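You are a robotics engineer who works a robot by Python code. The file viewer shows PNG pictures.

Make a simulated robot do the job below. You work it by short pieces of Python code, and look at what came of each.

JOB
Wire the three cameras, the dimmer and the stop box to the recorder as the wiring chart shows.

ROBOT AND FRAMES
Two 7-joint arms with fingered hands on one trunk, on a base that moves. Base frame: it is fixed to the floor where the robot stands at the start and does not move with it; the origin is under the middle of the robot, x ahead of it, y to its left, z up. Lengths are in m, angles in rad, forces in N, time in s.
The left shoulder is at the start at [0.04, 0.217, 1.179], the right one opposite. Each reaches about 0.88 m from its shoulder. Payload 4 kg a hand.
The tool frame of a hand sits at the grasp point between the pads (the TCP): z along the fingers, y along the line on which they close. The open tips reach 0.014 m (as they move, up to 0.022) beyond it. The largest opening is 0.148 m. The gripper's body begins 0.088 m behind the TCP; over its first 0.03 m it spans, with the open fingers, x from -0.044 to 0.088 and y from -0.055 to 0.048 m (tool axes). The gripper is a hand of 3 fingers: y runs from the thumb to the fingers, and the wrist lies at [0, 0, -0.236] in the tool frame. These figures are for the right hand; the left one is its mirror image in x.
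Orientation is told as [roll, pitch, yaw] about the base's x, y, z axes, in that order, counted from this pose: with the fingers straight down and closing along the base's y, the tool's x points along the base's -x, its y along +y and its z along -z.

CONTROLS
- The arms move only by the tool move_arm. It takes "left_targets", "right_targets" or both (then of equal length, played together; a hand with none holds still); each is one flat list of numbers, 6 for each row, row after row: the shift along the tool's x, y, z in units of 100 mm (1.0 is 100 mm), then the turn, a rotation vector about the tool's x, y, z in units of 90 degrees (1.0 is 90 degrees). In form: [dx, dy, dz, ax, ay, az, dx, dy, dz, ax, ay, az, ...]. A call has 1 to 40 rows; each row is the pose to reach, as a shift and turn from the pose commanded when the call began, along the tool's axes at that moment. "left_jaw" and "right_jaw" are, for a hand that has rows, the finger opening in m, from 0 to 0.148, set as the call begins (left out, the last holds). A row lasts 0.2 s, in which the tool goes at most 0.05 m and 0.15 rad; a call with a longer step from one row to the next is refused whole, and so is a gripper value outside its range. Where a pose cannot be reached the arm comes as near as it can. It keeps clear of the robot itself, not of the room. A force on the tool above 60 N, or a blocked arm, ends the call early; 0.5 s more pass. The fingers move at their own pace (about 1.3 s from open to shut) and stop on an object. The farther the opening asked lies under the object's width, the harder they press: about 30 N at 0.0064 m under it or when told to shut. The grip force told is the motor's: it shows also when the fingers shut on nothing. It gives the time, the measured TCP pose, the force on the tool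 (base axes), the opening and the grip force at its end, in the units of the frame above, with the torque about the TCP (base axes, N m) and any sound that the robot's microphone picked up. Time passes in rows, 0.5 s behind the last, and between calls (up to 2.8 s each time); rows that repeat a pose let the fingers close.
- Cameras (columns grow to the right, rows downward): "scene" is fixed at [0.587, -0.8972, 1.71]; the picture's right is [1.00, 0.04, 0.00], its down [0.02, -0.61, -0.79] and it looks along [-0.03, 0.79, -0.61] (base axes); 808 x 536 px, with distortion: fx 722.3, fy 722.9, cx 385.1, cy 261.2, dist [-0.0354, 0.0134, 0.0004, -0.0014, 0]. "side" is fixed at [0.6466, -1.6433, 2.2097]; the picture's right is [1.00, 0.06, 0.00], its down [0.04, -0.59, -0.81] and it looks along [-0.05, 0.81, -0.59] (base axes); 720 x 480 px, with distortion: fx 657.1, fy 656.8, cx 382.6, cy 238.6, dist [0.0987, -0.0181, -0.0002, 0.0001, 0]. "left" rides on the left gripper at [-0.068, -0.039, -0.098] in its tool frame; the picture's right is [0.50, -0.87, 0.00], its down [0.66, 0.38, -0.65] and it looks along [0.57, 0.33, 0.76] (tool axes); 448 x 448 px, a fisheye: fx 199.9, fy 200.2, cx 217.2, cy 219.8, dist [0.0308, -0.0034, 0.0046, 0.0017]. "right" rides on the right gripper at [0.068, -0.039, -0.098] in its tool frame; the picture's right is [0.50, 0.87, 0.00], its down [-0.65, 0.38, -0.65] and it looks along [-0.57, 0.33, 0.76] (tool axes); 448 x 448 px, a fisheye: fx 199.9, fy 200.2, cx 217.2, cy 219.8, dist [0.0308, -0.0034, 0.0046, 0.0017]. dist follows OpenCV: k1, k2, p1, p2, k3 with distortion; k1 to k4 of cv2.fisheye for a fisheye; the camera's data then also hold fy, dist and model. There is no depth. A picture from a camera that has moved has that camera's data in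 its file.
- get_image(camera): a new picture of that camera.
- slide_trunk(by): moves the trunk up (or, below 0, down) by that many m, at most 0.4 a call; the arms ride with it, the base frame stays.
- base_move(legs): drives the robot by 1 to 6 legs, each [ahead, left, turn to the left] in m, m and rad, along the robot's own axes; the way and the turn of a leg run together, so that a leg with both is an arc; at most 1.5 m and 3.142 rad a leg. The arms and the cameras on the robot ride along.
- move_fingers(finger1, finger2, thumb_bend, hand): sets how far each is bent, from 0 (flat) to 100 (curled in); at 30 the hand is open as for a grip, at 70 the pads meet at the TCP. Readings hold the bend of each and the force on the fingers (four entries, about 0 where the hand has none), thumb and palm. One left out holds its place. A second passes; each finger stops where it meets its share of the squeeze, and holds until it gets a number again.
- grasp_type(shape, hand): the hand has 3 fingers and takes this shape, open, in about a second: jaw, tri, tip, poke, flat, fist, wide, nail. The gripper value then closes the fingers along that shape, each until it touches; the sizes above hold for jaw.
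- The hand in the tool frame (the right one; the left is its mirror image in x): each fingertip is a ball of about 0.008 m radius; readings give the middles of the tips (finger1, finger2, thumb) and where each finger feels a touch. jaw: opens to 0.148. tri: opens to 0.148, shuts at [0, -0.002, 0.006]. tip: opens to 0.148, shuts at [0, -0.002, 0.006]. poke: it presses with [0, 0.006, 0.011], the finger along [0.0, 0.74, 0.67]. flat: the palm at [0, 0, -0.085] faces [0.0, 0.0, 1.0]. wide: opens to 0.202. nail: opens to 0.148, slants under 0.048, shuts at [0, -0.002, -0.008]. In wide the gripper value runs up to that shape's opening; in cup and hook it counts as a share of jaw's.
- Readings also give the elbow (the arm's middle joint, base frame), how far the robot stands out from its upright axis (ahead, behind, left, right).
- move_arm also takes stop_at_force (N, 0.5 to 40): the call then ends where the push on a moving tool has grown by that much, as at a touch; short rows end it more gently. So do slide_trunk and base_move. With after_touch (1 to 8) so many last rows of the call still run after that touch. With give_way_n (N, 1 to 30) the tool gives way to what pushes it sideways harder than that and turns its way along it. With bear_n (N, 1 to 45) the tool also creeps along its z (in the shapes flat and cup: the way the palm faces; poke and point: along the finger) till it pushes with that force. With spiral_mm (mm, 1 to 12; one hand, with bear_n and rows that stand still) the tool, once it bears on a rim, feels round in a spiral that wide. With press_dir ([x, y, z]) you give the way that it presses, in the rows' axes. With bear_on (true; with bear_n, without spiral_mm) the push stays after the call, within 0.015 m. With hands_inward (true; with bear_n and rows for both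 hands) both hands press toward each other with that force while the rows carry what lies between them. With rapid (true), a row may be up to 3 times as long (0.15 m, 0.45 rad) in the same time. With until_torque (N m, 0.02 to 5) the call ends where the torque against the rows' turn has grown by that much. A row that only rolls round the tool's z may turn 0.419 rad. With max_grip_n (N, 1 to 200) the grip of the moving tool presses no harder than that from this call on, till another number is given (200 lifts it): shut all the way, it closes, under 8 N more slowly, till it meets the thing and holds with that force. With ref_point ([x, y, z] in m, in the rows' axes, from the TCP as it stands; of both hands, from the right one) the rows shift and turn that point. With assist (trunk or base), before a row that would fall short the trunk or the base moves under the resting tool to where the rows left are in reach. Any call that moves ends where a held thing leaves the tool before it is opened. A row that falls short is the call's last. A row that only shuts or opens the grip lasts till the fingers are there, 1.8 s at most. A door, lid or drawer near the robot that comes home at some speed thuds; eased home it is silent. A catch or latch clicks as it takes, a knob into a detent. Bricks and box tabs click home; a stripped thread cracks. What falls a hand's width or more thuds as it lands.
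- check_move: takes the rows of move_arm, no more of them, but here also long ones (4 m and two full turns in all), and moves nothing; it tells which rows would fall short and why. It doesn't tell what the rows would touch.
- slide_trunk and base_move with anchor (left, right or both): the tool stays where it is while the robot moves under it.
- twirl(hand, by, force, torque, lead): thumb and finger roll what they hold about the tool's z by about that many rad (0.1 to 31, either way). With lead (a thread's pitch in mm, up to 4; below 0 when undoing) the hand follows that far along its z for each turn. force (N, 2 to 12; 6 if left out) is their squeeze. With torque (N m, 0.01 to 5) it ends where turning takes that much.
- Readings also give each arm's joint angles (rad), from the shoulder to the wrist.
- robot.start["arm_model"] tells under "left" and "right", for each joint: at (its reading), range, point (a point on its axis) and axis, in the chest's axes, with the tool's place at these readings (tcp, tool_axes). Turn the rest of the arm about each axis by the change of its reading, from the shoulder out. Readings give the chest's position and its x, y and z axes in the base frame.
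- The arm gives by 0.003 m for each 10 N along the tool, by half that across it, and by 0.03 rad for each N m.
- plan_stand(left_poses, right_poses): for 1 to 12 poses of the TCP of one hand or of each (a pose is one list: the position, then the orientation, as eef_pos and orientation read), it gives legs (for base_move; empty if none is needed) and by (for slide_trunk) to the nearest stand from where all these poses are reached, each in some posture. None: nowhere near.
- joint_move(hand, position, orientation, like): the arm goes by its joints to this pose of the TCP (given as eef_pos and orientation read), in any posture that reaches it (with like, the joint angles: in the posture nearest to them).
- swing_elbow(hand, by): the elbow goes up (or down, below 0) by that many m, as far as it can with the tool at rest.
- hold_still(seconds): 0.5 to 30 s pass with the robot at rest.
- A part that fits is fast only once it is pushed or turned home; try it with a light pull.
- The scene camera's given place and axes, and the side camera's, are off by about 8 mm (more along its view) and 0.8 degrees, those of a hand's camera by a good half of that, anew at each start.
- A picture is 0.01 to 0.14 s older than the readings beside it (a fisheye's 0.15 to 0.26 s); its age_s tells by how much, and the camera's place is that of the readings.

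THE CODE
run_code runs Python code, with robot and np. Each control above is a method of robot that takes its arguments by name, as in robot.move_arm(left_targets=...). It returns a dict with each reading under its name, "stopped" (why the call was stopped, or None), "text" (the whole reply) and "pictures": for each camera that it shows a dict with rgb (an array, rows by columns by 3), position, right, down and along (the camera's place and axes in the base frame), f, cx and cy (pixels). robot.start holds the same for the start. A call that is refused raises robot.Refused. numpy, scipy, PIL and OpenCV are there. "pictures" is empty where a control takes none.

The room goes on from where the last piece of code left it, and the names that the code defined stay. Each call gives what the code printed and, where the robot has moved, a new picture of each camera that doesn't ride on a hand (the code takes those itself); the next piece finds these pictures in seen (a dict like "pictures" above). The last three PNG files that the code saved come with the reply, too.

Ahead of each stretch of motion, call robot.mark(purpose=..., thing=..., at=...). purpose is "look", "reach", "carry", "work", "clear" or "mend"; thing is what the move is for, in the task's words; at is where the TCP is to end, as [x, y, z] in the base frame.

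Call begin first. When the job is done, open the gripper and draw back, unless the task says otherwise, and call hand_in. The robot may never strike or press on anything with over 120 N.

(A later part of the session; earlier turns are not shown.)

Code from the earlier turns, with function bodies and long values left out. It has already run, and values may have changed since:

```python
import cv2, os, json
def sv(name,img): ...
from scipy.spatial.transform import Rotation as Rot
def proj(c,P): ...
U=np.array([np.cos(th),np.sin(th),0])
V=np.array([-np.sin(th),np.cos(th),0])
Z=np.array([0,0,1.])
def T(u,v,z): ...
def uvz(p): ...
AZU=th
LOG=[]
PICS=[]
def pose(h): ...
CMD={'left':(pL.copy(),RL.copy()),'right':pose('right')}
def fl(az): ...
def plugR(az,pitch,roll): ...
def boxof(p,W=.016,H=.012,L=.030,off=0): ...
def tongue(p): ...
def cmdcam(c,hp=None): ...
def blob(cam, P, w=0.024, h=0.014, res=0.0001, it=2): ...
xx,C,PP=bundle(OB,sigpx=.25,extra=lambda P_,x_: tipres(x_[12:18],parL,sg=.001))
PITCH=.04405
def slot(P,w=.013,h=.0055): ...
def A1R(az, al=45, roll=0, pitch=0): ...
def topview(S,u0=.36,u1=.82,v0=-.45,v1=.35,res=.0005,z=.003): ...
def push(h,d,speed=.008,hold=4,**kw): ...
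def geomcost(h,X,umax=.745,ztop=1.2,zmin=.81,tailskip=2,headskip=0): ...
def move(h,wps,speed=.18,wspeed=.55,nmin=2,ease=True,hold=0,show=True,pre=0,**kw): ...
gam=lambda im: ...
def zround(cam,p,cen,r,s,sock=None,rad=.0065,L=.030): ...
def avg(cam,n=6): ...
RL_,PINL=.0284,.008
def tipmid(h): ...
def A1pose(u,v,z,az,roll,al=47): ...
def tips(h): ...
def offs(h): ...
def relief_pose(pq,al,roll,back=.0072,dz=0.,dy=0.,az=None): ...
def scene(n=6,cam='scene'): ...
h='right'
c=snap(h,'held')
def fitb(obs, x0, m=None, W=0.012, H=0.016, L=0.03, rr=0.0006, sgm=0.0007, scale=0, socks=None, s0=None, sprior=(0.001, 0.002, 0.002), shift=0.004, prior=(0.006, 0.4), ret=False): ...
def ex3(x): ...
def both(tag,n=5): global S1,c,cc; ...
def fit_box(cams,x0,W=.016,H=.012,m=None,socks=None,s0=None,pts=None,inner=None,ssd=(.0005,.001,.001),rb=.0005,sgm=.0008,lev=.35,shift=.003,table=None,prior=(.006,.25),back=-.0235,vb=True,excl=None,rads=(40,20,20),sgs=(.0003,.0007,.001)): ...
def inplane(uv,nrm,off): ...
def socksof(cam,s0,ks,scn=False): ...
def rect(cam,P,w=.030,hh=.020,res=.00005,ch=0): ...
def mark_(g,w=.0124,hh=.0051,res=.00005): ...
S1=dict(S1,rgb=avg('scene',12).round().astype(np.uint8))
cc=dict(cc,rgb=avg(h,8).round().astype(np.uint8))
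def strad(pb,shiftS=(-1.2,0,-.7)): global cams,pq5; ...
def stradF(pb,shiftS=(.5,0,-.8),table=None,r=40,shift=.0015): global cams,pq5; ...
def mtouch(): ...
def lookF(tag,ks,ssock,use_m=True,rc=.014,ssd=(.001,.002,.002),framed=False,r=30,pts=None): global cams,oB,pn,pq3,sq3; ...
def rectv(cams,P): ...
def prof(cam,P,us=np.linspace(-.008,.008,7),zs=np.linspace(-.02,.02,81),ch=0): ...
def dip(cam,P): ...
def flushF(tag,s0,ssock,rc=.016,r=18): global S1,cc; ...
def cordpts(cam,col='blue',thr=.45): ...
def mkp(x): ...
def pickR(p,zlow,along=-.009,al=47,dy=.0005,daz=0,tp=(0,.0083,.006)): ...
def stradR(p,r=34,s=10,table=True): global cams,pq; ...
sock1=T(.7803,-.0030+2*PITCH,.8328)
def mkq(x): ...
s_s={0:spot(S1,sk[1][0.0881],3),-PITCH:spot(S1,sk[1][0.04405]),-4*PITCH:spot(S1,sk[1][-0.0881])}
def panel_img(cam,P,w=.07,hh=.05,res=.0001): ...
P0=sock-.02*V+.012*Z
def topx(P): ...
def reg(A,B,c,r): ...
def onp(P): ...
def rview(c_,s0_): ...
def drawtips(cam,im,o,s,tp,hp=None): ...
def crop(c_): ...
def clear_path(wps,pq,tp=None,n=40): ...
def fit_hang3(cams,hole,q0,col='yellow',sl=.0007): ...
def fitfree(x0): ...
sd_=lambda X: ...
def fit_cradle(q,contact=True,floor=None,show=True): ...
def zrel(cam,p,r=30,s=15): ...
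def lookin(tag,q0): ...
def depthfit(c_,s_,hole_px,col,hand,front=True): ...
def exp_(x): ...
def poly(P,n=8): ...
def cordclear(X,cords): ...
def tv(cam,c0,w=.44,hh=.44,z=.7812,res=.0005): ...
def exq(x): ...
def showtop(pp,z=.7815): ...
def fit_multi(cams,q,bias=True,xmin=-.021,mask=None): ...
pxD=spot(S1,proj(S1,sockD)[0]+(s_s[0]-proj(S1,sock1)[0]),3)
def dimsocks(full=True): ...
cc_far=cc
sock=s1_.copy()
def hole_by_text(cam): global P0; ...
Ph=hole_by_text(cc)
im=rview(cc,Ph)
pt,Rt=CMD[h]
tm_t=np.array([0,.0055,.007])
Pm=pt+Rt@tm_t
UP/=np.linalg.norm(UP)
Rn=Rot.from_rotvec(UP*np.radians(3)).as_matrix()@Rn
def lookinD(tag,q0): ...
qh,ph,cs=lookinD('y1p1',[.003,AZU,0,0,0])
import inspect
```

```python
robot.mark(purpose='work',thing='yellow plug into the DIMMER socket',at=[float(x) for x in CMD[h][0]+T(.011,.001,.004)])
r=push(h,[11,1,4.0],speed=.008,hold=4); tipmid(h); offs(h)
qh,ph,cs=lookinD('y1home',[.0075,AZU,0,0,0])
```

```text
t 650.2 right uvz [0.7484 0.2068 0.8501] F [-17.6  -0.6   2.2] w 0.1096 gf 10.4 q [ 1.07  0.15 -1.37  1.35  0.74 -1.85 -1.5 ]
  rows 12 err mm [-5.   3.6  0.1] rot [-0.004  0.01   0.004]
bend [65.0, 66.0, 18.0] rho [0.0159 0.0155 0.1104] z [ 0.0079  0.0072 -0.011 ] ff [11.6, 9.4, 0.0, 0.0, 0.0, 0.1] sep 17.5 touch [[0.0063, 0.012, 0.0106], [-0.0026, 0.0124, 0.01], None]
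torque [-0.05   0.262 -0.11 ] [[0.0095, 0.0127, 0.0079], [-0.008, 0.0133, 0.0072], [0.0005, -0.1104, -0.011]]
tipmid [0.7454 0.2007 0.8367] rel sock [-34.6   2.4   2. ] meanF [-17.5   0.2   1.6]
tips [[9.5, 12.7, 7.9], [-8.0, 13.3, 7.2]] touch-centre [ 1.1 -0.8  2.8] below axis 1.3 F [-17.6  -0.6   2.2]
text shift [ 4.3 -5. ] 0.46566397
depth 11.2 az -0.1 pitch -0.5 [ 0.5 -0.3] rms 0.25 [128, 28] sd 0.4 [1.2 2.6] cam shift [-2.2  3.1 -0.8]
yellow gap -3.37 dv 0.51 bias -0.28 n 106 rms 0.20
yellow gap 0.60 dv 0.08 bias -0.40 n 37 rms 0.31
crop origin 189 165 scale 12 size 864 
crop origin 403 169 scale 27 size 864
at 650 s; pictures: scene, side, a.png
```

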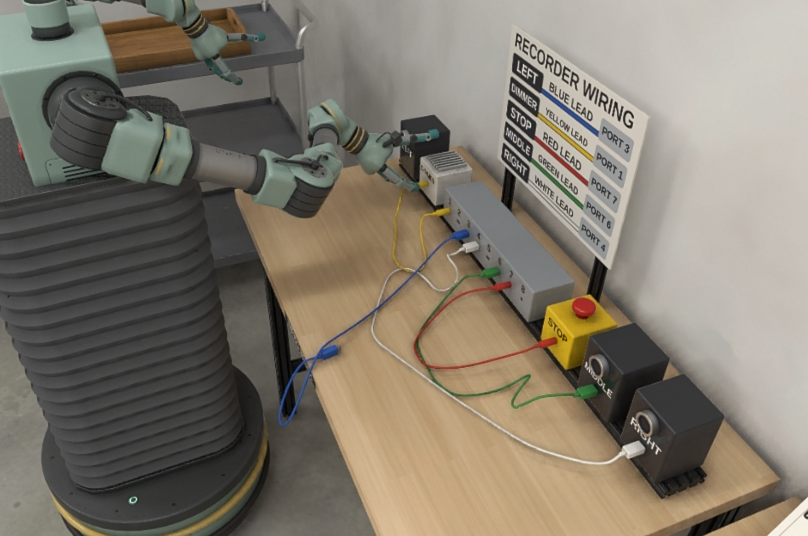

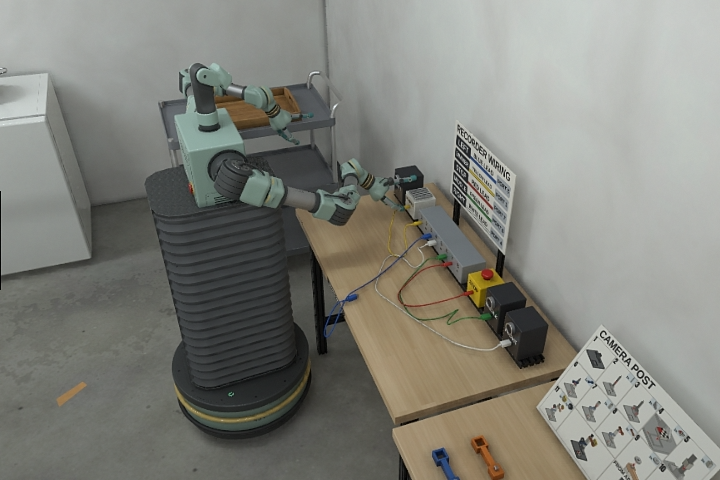

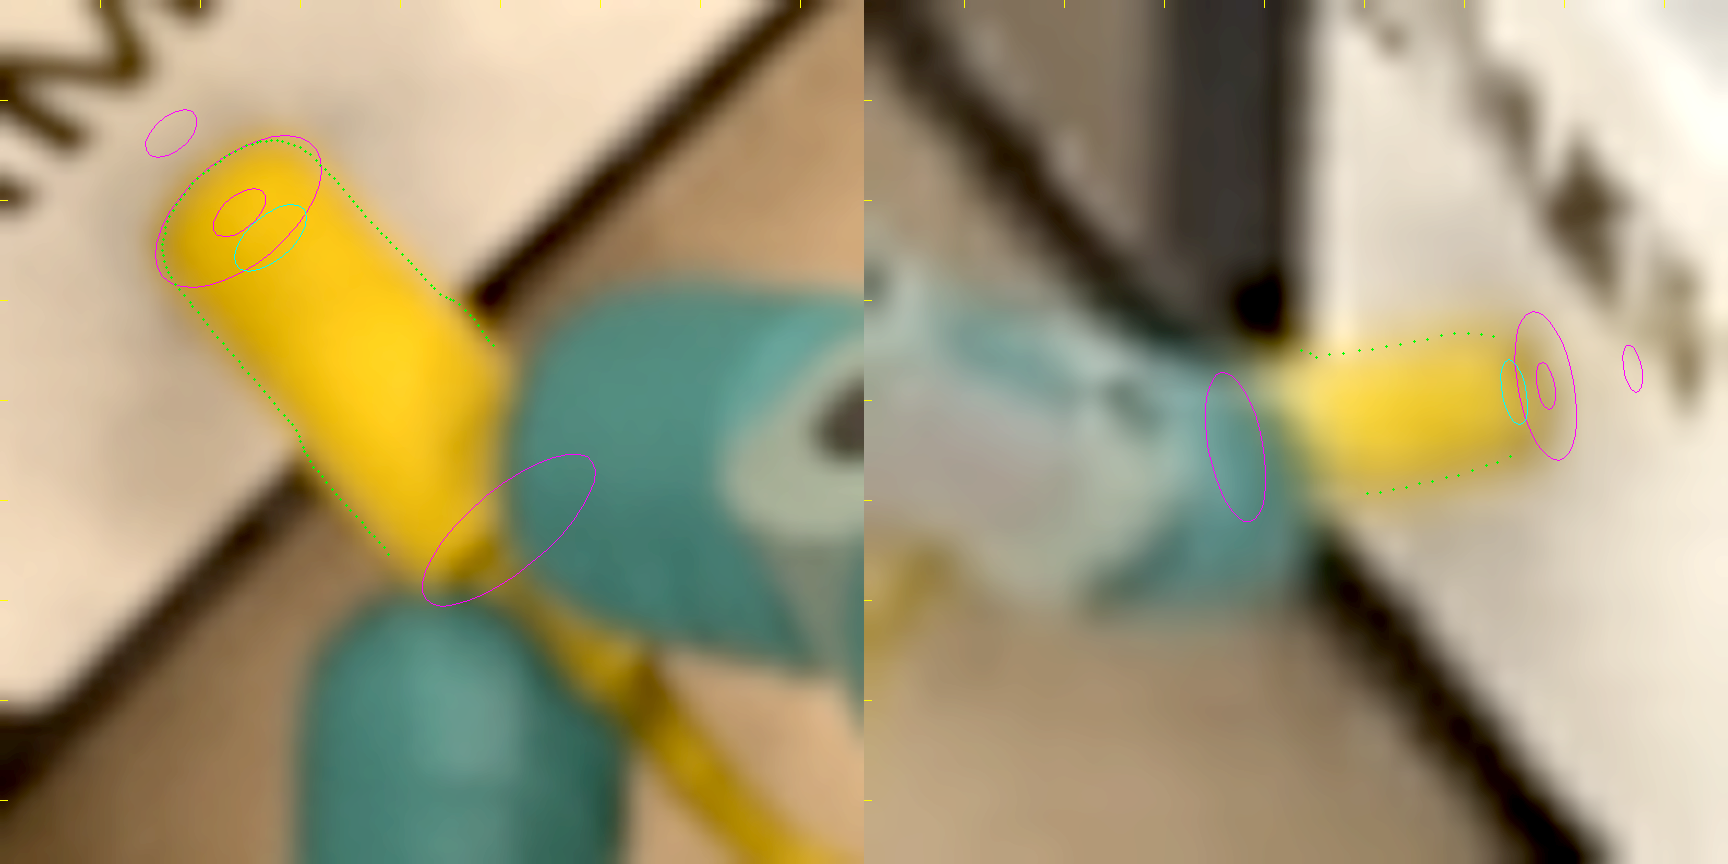

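```python
print([ (i,p.get('tag')) for i,p in enumerate(PICS)][-12:])
S1=scene(16)
import cv2
def crop(img,x,y,r,s): 
    return cv2.resize(img[int(y-r):int(y+r),int(x-r):int(x+r)],None,fx=s,fy=s,interpolation=cv2.INTER_CUBIC)
sv('a.png',np.hstack([crop(cc['rgb'],224,185,100,4),crop(S1['rgb'],430,195,40,10)]))
```

```text
[(272, 'y1held'), (273, 'y1over'), (274, 'y1set'), (275, 'y1set2'), (276, 'y1rest'), (277, 'y1rel'), (278, 'y1pinch2'), (279, 'y1dim'), (280, 'y1dim2'), (281, 'y1in'), (282, 'y1p1'), (283, 'y1home')]
at 650 s; pictures: a.png
```

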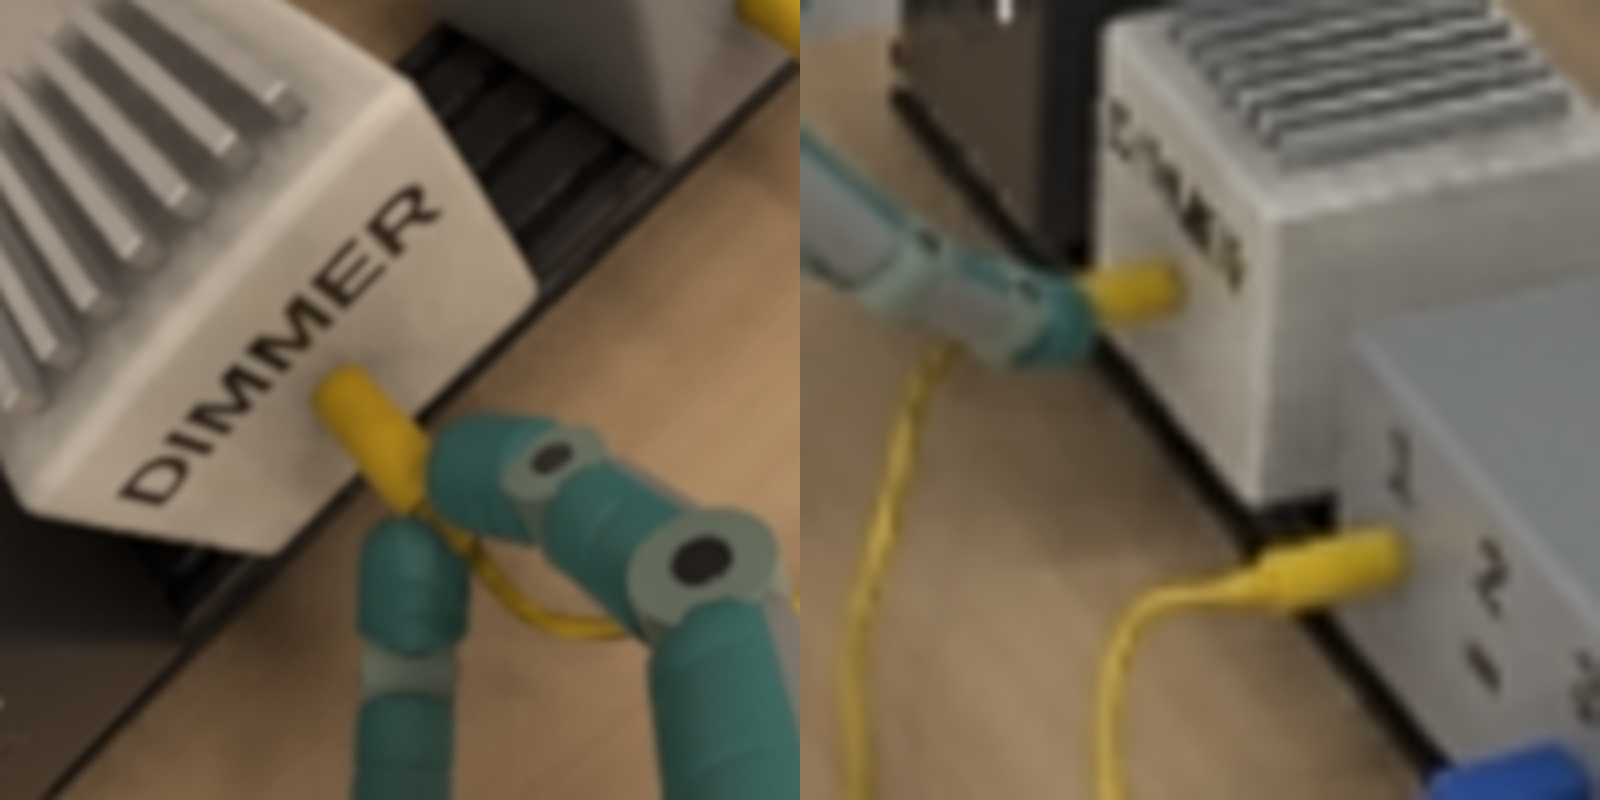

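```python
def hole_by_text(cam):
    P0=sock+.015*Z; A=panel_img(cc_far,P0,.08,.07); B=panel_img(cam,P0,.08,.07)
    t=A[160:300,200:600]; m=cv2.matchTemplate(B[40:420,80:720],t,cv2.TM_CCOEFF_NORMED); j=np.unravel_index(m.argmax(),m.shape); sh=np.array([j[1]-120,j[0]-120])*.0001
    hb=blob(cc_far,sock,w=.016,h=.011,it=4)[1]; print('text shift',sh*1e3,m.max()); return hb-V*sh[0]-Z*sh[1]
Ph=hole_by_text(cc); depthfit(cc,sock,proj(cc,Ph)[0],'yellow',True); depthfit(S1,sock,pxD,'yellow',False)
ca=dict(cc,**{k:c[k] for k in ('position','right','down','along')}); Ph=hole_by_text(ca); depthfit(ca,sock,proj(ca,Ph)[0],'yellow',True)
for k in (281,282):
    cq=cmdcam(PICS[k]); Ph=hole_by_text(cq); depthfit(cq,sock,proj(cq,Ph)[0],'yellow',True)
```

```text
text shift [ 4.4 -8. ] 0.86387336
yellow gap -1.52 dv 0.13 bias -0.32 n 106 rms 0.18
yellow gap 0.49 dv 0.08 bias -0.38 n 37 rms 0.32
text shift [-2.6  2.7] 0.98333144
yellow gap 0.19 dv -0.06 bias -0.29 n 105 rms 0.18
text shift [ 1.2 -1.6] 0.99453205
yellow gap 6.94 dv -0.09 bias -0.29 n 99 rms 0.19
text shift [ 1.9 -5. ] 0.9627348
yellow gap 4.31 dv -0.51 bias -0.22 n 102 rms 0.32
at 650 s; pictures: none, as the robot has not moved
```

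```python
robot.mark(purpose='work',thing='light pull on the yellow plug in DIMMER',at=[float(x) for x in CMD[h][0]+T(-.019,-.001,-.0075)])
r=push(h,[-19,-1,-7.5],speed=.015,hold=3); tipmid(h); offs(h)
qh,ph,cs=lookinD('y1pull',[.0075,AZU,0,0,0])
```

```text
t 652.7 right uvz [0.7361 0.2032 0.8427] F [ 2.5 -0.9 -0.2] w 0.1002 gf 2.1 q [ 1.04  0.17 -1.37  1.42  0.73 -1.9  -1.46]
  rows 10 err mm [1.7 1.1 0.2] rot [ 0.001 -0.     0.003]
bend [68.0, 69.0, 18.0] rho [0.0112 0.0095 0.1104] z [ 0.0073  0.007  -0.011 ] ff [2.1, 1.4, 0.0, 0.0, 0.0, 0.1] sep 19.2 touch [[0.0029, 0.0042, 0.0082], [-0.0018, 0.004, 0.0082], None]
torque [-0.008 -0.018 -0.02 ] [[0.0103, 0.0044, 0.0073], [-0.0089, 0.0034, 0.007], [0.0005, -0.1104, -0.011]]
tipmid [0.7389 0.1997 0.8359] rel sock [-41.1   1.5   1.2] meanF [2.7 0.1 0.8]
tips [[10.3, 4.4, 7.3], [-8.9, 3.4, 7.0]] touch-centre [-0.2  0.2  1.1] below axis 0.9 F [ 2.5 -0.9 -0.2]
text shift [-0.3  1.7] 0.98615915
depth 6.7 az 0.8 pitch -0.0 [-0.3  0. ] rms 0.24 [155, 47] sd 0.4 [0.8 2. ] cam shift [ 1.1 -0.6  0.7]
yellow gap 0.73 dv -0.30 bias -0.27 n 100 rms 0.13
yellow gap 0.89 dv -0.29 bias -0.45 n 39 rms 0.39
crop origin 169 153 scale 12 size 864 
crop origin 403 169 scale 27 size 864
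at 653 s; pictures: scene, side, a.png
```

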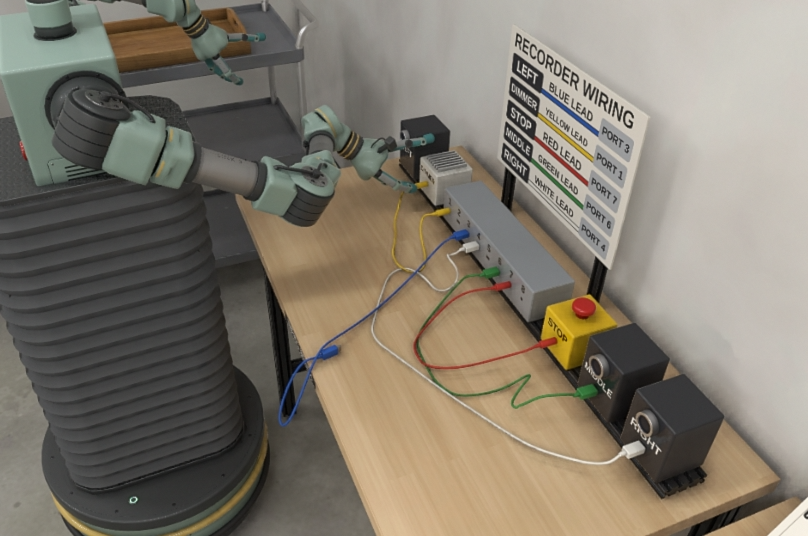

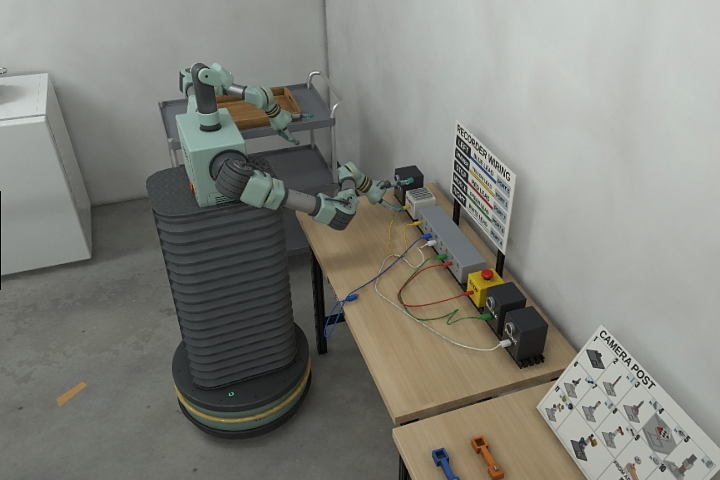

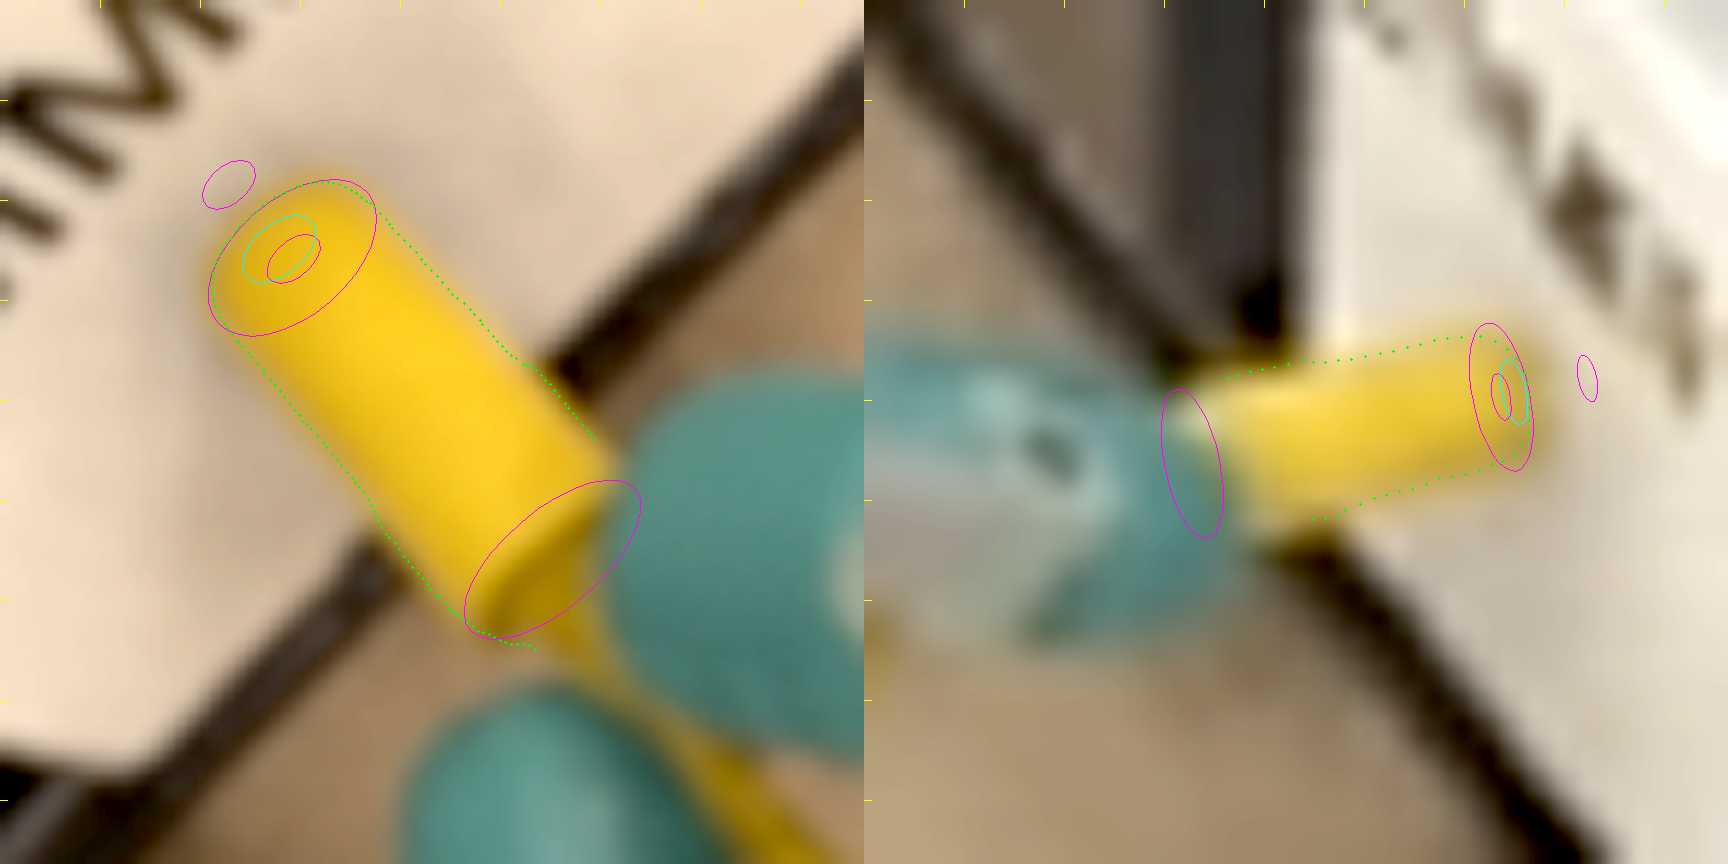

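```python
P0=sock+.012*Z
both('y1pull_b',20)
ims=[panel_img(x,P0,.06,.05) for x in (cc_far,cmdcam(PICS[279]),cmdcam(PICS[280]),PICS[283],cc)]
ims=[np.clip(i*1.2,0,255).astype(np.uint8) for i in ims]
sv('a.png',np.vstack([np.hstack(ims[:3]),np.hstack(ims[3:]+[ims[0]*0])]))
Ph=hole_by_text(cc); depthfit(cc,sock,proj(cc,Ph)[0],'yellow',True); depthfit(S1,sock,pxD,'yellow',False)
depthfit(S1,sock1,s_s[0],'yellow',False)
print(uvz(cc_far['position']-sock),uvz(cc['position']-sock))
```

```text
text shift [-0.3  1.7] 0.986217
yellow gap 0.65 dv -0.32 bias -0.28 n 97 rms 0.14
yellow gap 0.98 dv -0.24 bias -0.45 n 39 rms 0.36
yellow gap 0.41 dv 0.89 bias -0.12 n 40 rms 0.45
[-0.1234 -0.0246  0.1141] [-0.0929 -0.0247  0.1219]
at 653 s; pictures: a.png
```

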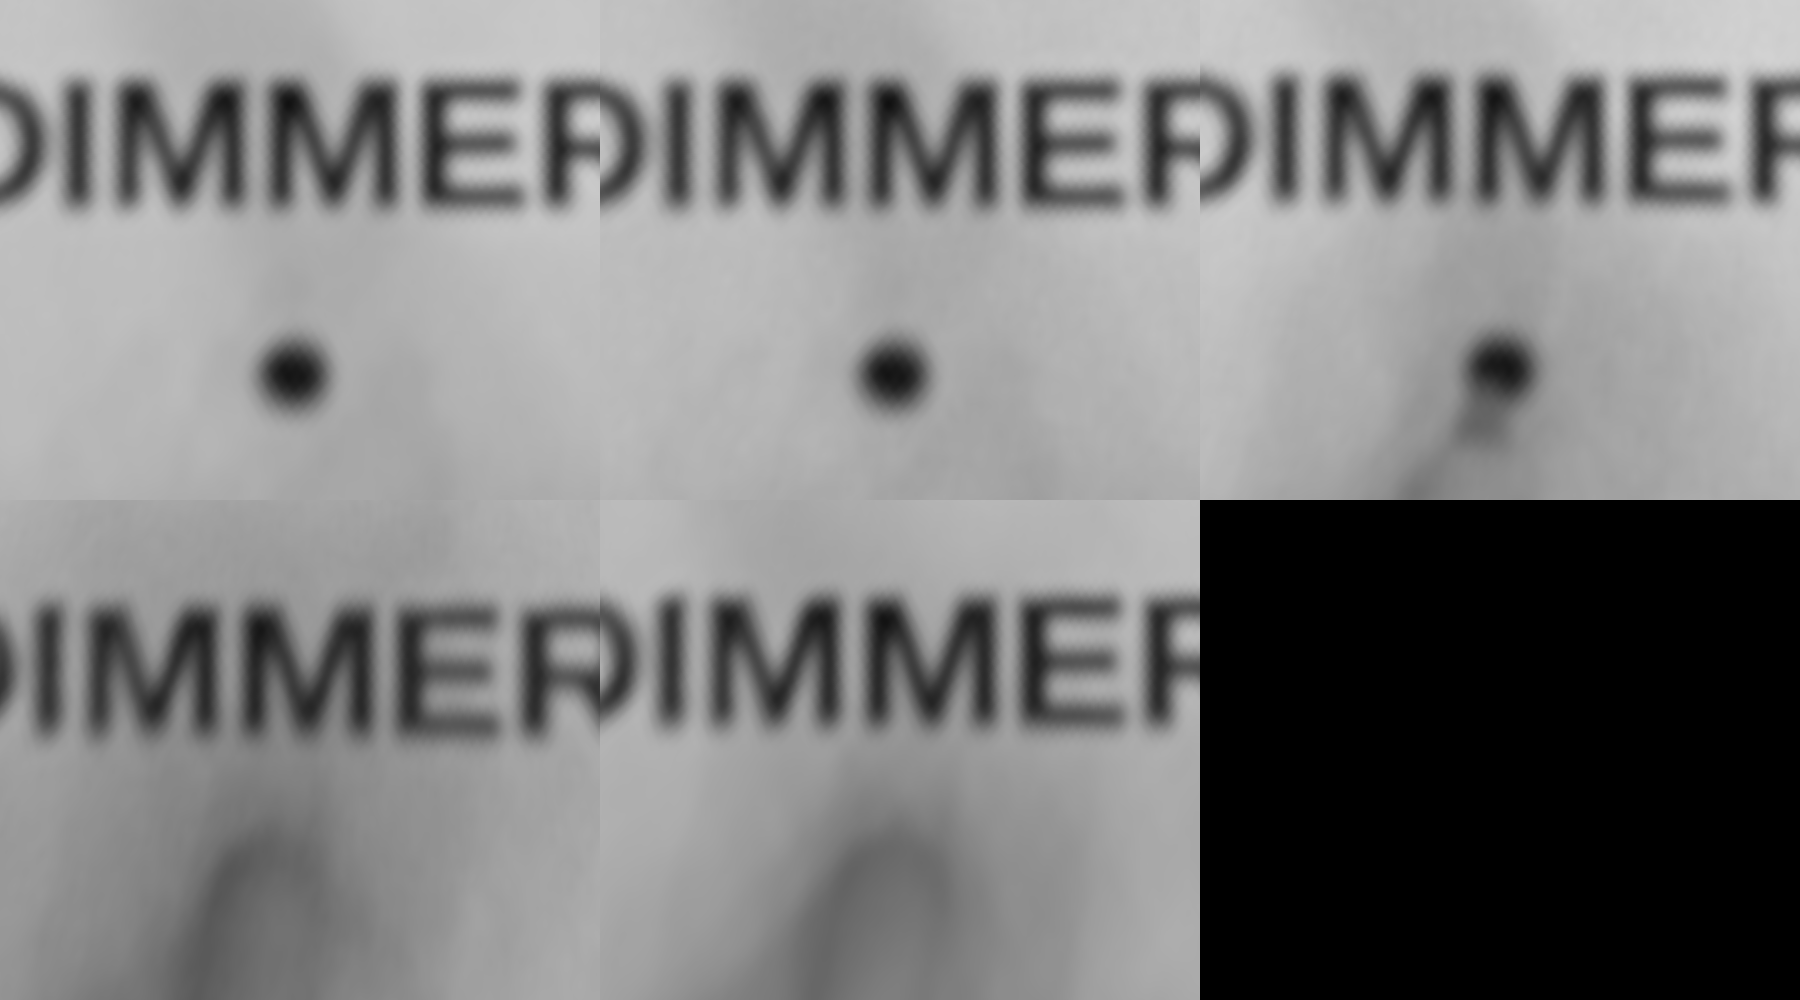

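```python
for k in (261,262,263,264):
    for cam in (PICS[k],cmdcam(PICS[k])):
        try:
            r_=blob(cam,sock1-PITCH*V,w=.02,h=.014,it=5); Ph=r_[1]+PITCH*V
            print(k,(uvz(Ph-sock1)*1e3).round(1),np.round(r_[2],4),end=' '); depthfit(cam,sock1,proj(cam,Ph)[0],'yellow',True)
        except Exception as e: print(k,e)
for r in LOG[-40:]:
    print(round(r['time'],1) if 'time' in r else '',uvz(r[h+'_contact_force']).round(1),r.get(h+'_bend'), [l for l in r['text'].split('\n') if 'sound' in l.lower() or 'click' in l.lower()])
```

```text
261 [ 0.  -0.  -6.1] [0.013  0.0052] yellow gap 4.23 dv 0.80 bias -0.01 n 102 rms 0.24
261 [-0.  -1.6  1.3] [0.0126 0.005 ] yellow gap 4.66 dv -0.47 bias -0.01 n 102 rms 0.21
262 [-0.   1.  -5.2] [0.0128 0.0053] yellow gap 3.42 dv 1.97 bias -0.04 n 108 rms 0.46
262 [-0.  -2.8  7.2] [0.0119 0.0048] yellow gap 3.49 dv -1.19 bias -0.09 n 107 rms 0.33
263 [ 0.   0.2 -3.8] [0.013  0.0055] yellow gap -0.42 dv 1.13 bias -0.10 n 91 rms 0.25
263 [-0.  -2.3  2.3] [0.0126 0.0053] yellow gap -0.11 dv -0.17 bias -0.06 n 91 rms 0.09
264 [ 0.   0.5 -3.3] [0.0127 0.0053] yellow gap -0.39 dv 0.74 bias -0.06 n 107 rms 0.18
264 [ 0.  -0.8 -3. ] [0.0128 0.0053] yellow gap -0.10 dv 1.00 bias -0.02 n 107 rms 0.22
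 [-0.3  0.1 -1. ] [68.0, 69.0, 20.0] []
 [ 0.5  0.7 -0.6] [68.0, 69.0, 20.0] []
 [-4.  -0.6  0.5] [68.0, 69.0, 20.0] []
 [-7.9 -0.4  0.1] [67.0, 69.0, 20.0] []
 [-3.2  0.5 -0.5] [67.0, 69.0, 20.0] []
 [ 0.2  0.7 -0.2] [66.0, 66.0, 20.0] []
 [-0.5  0.3  0. ] [66.0, 66.0, 20.0] []
 [-4.5 -0.5  0.6] [68.0, 68.0, 20.0] []
 [-12.7   1.1   0. ] [69.0, 67.0, 20.0] []
 [-2.5  1.7 -3.2] [68.0, 63.0, 20.0] []
 [ 2.8  1.2 -1.5] [69.0, 64.0, 20.0] []
 [ 0.9 -0.3 -0.7] [65.0, 62.0, 20.0] []
 [ 0.2 -0.1  0.1] [65.0, 62.0, 20.0] []
 [-0.1  0.8  0.2] [66.0, 66.0, 20.0] []
 [-0.2 -0.4  0.5] [66.0, 66.0, 20.0] []
 [ 0.  -0.9  0.2] [67.0, 67.0, 20.0] []
 [-0.5 -0.4  0. ] [67.0, 67.0, 20.0] []
 [ 0.2 -0.3  3.2] [67.0, 67.0, 20.0] []
 [0.  0.3 3.8] [67.0, 67.0, 20.0] []
 [-0.5 -0.3  1.5] [71.0, 67.0, 20.0] []
 [ 0.2  0.5 -0.4] [71.0, 69.0, 20.0] []
 [ 0.1 -0.5  0.1] [66.0, 65.0, 20.0] []
 [-1.2 -0.1  4.6] [66.0, 65.0, 20.0] []
 [0.1 0.2 0.8] [65.0, 65.0, 20.0] []
 [ 0.6 -0.7  0.3] [66.0, 66.0, 20.0] []
 [-0.4 -0.1  0.1] [66.0, 67.0, 17.0] []
 [-0.7  0.4 -0.2] [66.0, 67.0, 17.0] []
 [-0.4  0.9 -0.3] [66.0, 67.0, 17.0] []
 [ 0.1 -0.3 -0.2] [66.0, 67.0, 17.0] []
 [-0.1  0.  -0.1] [66.0, 67.0, 17.0] []
 [ 0.2 -0.1 -0.3] [64.0, 65.0, 17.0] []
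 [ 0.6  0.2 -0.8] [64.0, 64.0, 14.0] []
 [ 0.  -0.2 -0.4] [64.0, 64.0, 13.0] []
 [-0.6  1.1 -0.3] [69.0, 69.0, 13.0] []
 [-0.8 -0.8 -0.2] [68.0, 68.0, 14.0] []
 [ 1.  -0.8 -1.3] [68.0, 68.0, 14.0] []
 [-3.8 -0.9 -0.5] [68.0, 68.0, 14.0] []
 [-9.8 -0.5  0.3] [66.0, 68.0, 18.0] []
 [-17.6  -0.6   2.2] [65.0, 66.0, 18.0] []
 [ 2.5 -0.9 -0.2] [68.0, 69.0, 18.0] []
at 653 s; pictures: none, as the robot has not moved
```

```python
P0=sock+.012*Z
A=panel_img(cc_far,P0,.12,.11,.0002); B=panel_img(cc,P0,.12,.11,.0002); B3=panel_img(PICS[283],P0,.12,.11,.0002)
sv('a.png',np.clip(np.hstack([A,B,B3])*1.2,0,255).astype(np.uint8))
print(A.shape)
```

```text
(550, 600)
at 653 s; pictures: a.png
```

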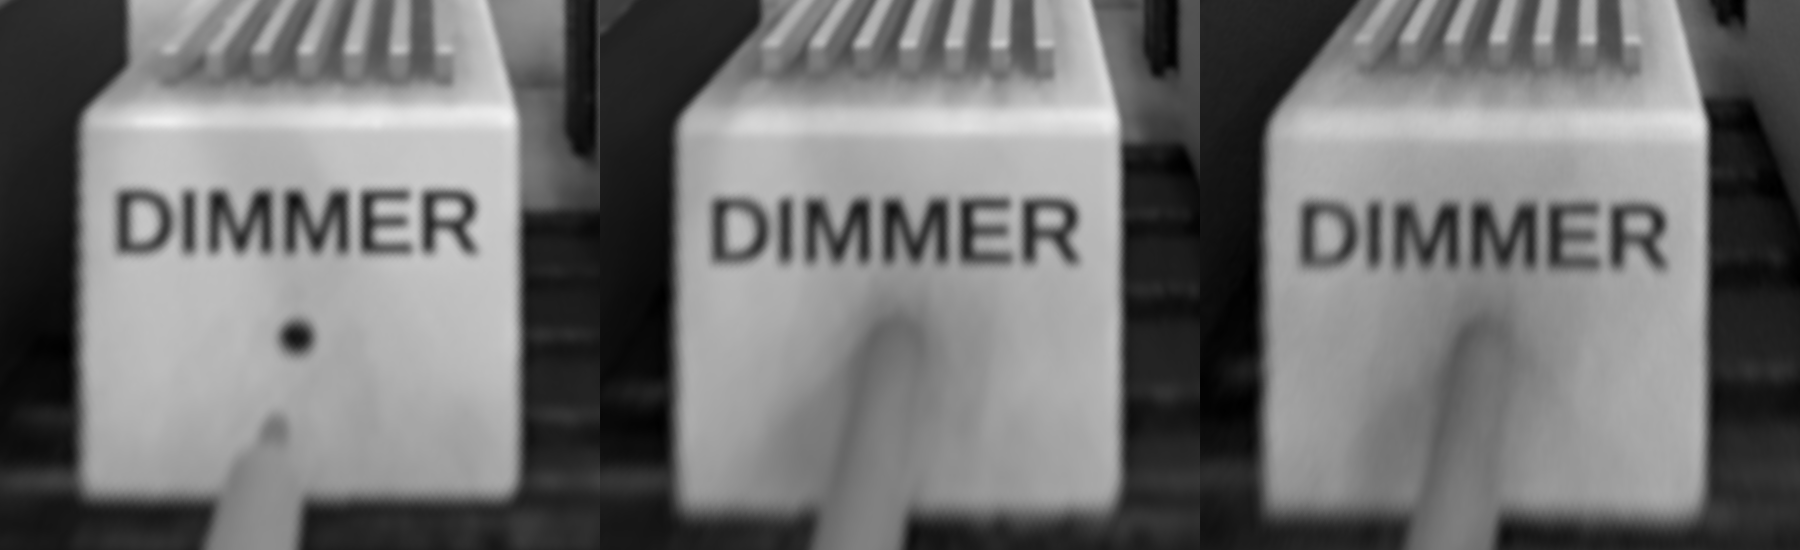

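```python
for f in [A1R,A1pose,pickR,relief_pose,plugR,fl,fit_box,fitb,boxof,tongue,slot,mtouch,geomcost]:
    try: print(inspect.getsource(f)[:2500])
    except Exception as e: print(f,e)
S1=dict(C['S'],rgb=avg('scene',16).round().astype(np.uint8))
sv('a.png',np.hstack([gam(crop(S1['rgb'],315,375,70,6)),gam(crop(avg('side',16).round().astype(np.uint8),345,312,42,10))]))
sv('b.png',topview(S1,u0=.30,u1=.82,v0=-.35,v1=.42,res=.0006))
```

```text
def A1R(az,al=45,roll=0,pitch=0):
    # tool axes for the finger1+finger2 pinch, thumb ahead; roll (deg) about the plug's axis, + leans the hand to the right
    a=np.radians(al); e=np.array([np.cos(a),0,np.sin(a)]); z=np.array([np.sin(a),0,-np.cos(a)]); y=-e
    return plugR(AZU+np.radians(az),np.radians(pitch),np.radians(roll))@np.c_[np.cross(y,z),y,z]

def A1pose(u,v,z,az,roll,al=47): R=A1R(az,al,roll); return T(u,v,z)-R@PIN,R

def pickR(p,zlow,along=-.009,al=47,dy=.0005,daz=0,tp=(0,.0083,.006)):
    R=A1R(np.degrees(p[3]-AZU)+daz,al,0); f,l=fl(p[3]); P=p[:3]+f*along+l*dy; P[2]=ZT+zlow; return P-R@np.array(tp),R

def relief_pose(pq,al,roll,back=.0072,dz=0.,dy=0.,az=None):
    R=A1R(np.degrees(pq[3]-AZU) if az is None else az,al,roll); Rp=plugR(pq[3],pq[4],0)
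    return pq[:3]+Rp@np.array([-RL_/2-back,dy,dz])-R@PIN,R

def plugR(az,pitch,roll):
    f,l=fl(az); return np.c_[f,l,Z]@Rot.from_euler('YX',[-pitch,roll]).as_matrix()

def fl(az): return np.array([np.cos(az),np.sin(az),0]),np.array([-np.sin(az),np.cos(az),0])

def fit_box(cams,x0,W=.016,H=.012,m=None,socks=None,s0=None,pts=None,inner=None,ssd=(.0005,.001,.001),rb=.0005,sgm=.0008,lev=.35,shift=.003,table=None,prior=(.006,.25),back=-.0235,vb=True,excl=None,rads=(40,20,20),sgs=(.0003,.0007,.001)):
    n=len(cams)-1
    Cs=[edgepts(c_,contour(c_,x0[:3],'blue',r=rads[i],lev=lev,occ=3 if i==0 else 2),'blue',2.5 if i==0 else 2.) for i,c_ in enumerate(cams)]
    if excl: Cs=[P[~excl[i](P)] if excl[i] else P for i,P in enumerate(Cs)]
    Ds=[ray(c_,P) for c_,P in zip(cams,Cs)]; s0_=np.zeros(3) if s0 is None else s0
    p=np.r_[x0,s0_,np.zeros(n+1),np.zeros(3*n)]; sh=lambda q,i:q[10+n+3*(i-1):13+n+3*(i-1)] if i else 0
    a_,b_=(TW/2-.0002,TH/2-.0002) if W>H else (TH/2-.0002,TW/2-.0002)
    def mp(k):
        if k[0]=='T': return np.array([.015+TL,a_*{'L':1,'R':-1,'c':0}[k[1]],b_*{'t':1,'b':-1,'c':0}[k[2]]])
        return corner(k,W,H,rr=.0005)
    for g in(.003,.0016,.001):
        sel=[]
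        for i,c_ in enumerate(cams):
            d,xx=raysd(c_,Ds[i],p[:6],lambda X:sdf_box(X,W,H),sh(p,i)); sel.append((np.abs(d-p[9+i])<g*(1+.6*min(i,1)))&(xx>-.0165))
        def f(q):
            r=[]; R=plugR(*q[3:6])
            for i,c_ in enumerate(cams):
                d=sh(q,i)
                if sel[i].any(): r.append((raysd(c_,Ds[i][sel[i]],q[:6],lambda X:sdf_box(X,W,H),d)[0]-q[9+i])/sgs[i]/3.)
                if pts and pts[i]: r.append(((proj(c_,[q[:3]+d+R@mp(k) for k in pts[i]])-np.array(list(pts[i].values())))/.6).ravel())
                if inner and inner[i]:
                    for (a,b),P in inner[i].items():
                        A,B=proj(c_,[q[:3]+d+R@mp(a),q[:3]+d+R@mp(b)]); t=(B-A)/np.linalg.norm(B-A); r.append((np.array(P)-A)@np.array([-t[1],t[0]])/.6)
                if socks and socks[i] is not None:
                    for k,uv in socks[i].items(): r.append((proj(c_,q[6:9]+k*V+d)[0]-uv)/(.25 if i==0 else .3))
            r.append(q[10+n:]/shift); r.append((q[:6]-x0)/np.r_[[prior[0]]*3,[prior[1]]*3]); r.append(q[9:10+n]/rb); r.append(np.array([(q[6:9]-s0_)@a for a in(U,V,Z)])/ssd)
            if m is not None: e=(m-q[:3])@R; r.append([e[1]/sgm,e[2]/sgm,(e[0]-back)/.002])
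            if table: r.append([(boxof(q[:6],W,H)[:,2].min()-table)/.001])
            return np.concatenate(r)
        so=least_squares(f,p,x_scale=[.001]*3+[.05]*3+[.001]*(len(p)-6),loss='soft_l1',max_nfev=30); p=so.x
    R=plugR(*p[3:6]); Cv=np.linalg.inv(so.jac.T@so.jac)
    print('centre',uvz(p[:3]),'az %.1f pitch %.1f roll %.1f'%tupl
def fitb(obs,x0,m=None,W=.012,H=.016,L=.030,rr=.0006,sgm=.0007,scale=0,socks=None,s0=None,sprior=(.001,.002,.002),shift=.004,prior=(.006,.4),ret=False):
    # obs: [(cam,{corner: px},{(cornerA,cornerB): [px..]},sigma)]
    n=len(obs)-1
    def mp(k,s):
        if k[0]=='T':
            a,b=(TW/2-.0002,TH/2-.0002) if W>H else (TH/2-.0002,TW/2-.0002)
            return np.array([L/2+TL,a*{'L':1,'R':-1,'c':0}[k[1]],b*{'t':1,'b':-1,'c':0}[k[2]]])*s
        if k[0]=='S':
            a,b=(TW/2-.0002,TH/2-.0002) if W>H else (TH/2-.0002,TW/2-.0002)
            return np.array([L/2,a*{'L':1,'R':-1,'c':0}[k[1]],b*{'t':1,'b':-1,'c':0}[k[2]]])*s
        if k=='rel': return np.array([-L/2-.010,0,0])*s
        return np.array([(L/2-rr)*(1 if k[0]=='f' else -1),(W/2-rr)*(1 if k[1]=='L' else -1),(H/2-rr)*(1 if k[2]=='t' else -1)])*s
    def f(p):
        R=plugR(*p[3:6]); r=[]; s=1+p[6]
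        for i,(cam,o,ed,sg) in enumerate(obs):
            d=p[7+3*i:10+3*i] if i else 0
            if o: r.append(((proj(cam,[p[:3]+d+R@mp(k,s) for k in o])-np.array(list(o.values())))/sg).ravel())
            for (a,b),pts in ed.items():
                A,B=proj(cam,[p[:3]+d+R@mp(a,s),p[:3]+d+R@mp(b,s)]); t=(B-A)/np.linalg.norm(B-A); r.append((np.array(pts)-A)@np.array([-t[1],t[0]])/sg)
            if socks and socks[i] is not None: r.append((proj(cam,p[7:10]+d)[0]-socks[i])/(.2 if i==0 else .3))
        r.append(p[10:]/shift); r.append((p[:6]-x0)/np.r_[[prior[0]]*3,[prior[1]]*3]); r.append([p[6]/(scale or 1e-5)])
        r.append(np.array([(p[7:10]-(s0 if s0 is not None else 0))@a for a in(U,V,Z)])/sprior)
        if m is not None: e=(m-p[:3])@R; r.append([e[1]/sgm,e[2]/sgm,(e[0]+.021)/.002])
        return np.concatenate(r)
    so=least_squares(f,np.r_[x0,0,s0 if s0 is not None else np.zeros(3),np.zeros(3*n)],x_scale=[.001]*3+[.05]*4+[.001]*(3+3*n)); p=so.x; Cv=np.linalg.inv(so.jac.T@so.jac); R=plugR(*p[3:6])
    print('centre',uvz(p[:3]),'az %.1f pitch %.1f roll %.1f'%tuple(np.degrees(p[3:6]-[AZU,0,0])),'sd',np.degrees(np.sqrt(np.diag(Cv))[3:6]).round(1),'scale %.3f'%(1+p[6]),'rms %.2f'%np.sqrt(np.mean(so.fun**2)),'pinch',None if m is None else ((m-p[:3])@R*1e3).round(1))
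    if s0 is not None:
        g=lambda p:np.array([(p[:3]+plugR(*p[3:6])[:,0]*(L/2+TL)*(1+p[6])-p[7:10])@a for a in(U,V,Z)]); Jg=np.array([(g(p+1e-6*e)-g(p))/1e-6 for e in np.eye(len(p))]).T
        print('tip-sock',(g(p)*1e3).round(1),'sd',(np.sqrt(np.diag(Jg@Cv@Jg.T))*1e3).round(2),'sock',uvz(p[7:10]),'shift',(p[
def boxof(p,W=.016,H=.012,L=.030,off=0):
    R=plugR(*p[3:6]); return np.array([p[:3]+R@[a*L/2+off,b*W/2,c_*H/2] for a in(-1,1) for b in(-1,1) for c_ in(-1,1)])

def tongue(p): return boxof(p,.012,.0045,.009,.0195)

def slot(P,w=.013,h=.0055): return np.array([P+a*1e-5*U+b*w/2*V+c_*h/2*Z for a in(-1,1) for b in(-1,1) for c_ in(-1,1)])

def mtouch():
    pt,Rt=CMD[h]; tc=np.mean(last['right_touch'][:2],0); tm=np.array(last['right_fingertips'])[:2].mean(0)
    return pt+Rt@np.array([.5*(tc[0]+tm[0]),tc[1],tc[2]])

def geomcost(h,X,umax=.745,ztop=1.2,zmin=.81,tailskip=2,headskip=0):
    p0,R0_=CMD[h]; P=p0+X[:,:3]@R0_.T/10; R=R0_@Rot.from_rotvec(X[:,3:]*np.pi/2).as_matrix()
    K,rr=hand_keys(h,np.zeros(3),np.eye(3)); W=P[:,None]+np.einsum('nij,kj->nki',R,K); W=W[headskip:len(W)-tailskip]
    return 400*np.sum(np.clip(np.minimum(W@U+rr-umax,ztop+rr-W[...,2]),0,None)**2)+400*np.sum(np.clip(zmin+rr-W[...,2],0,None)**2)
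at 653 s; pictures: a.png, b.png
```

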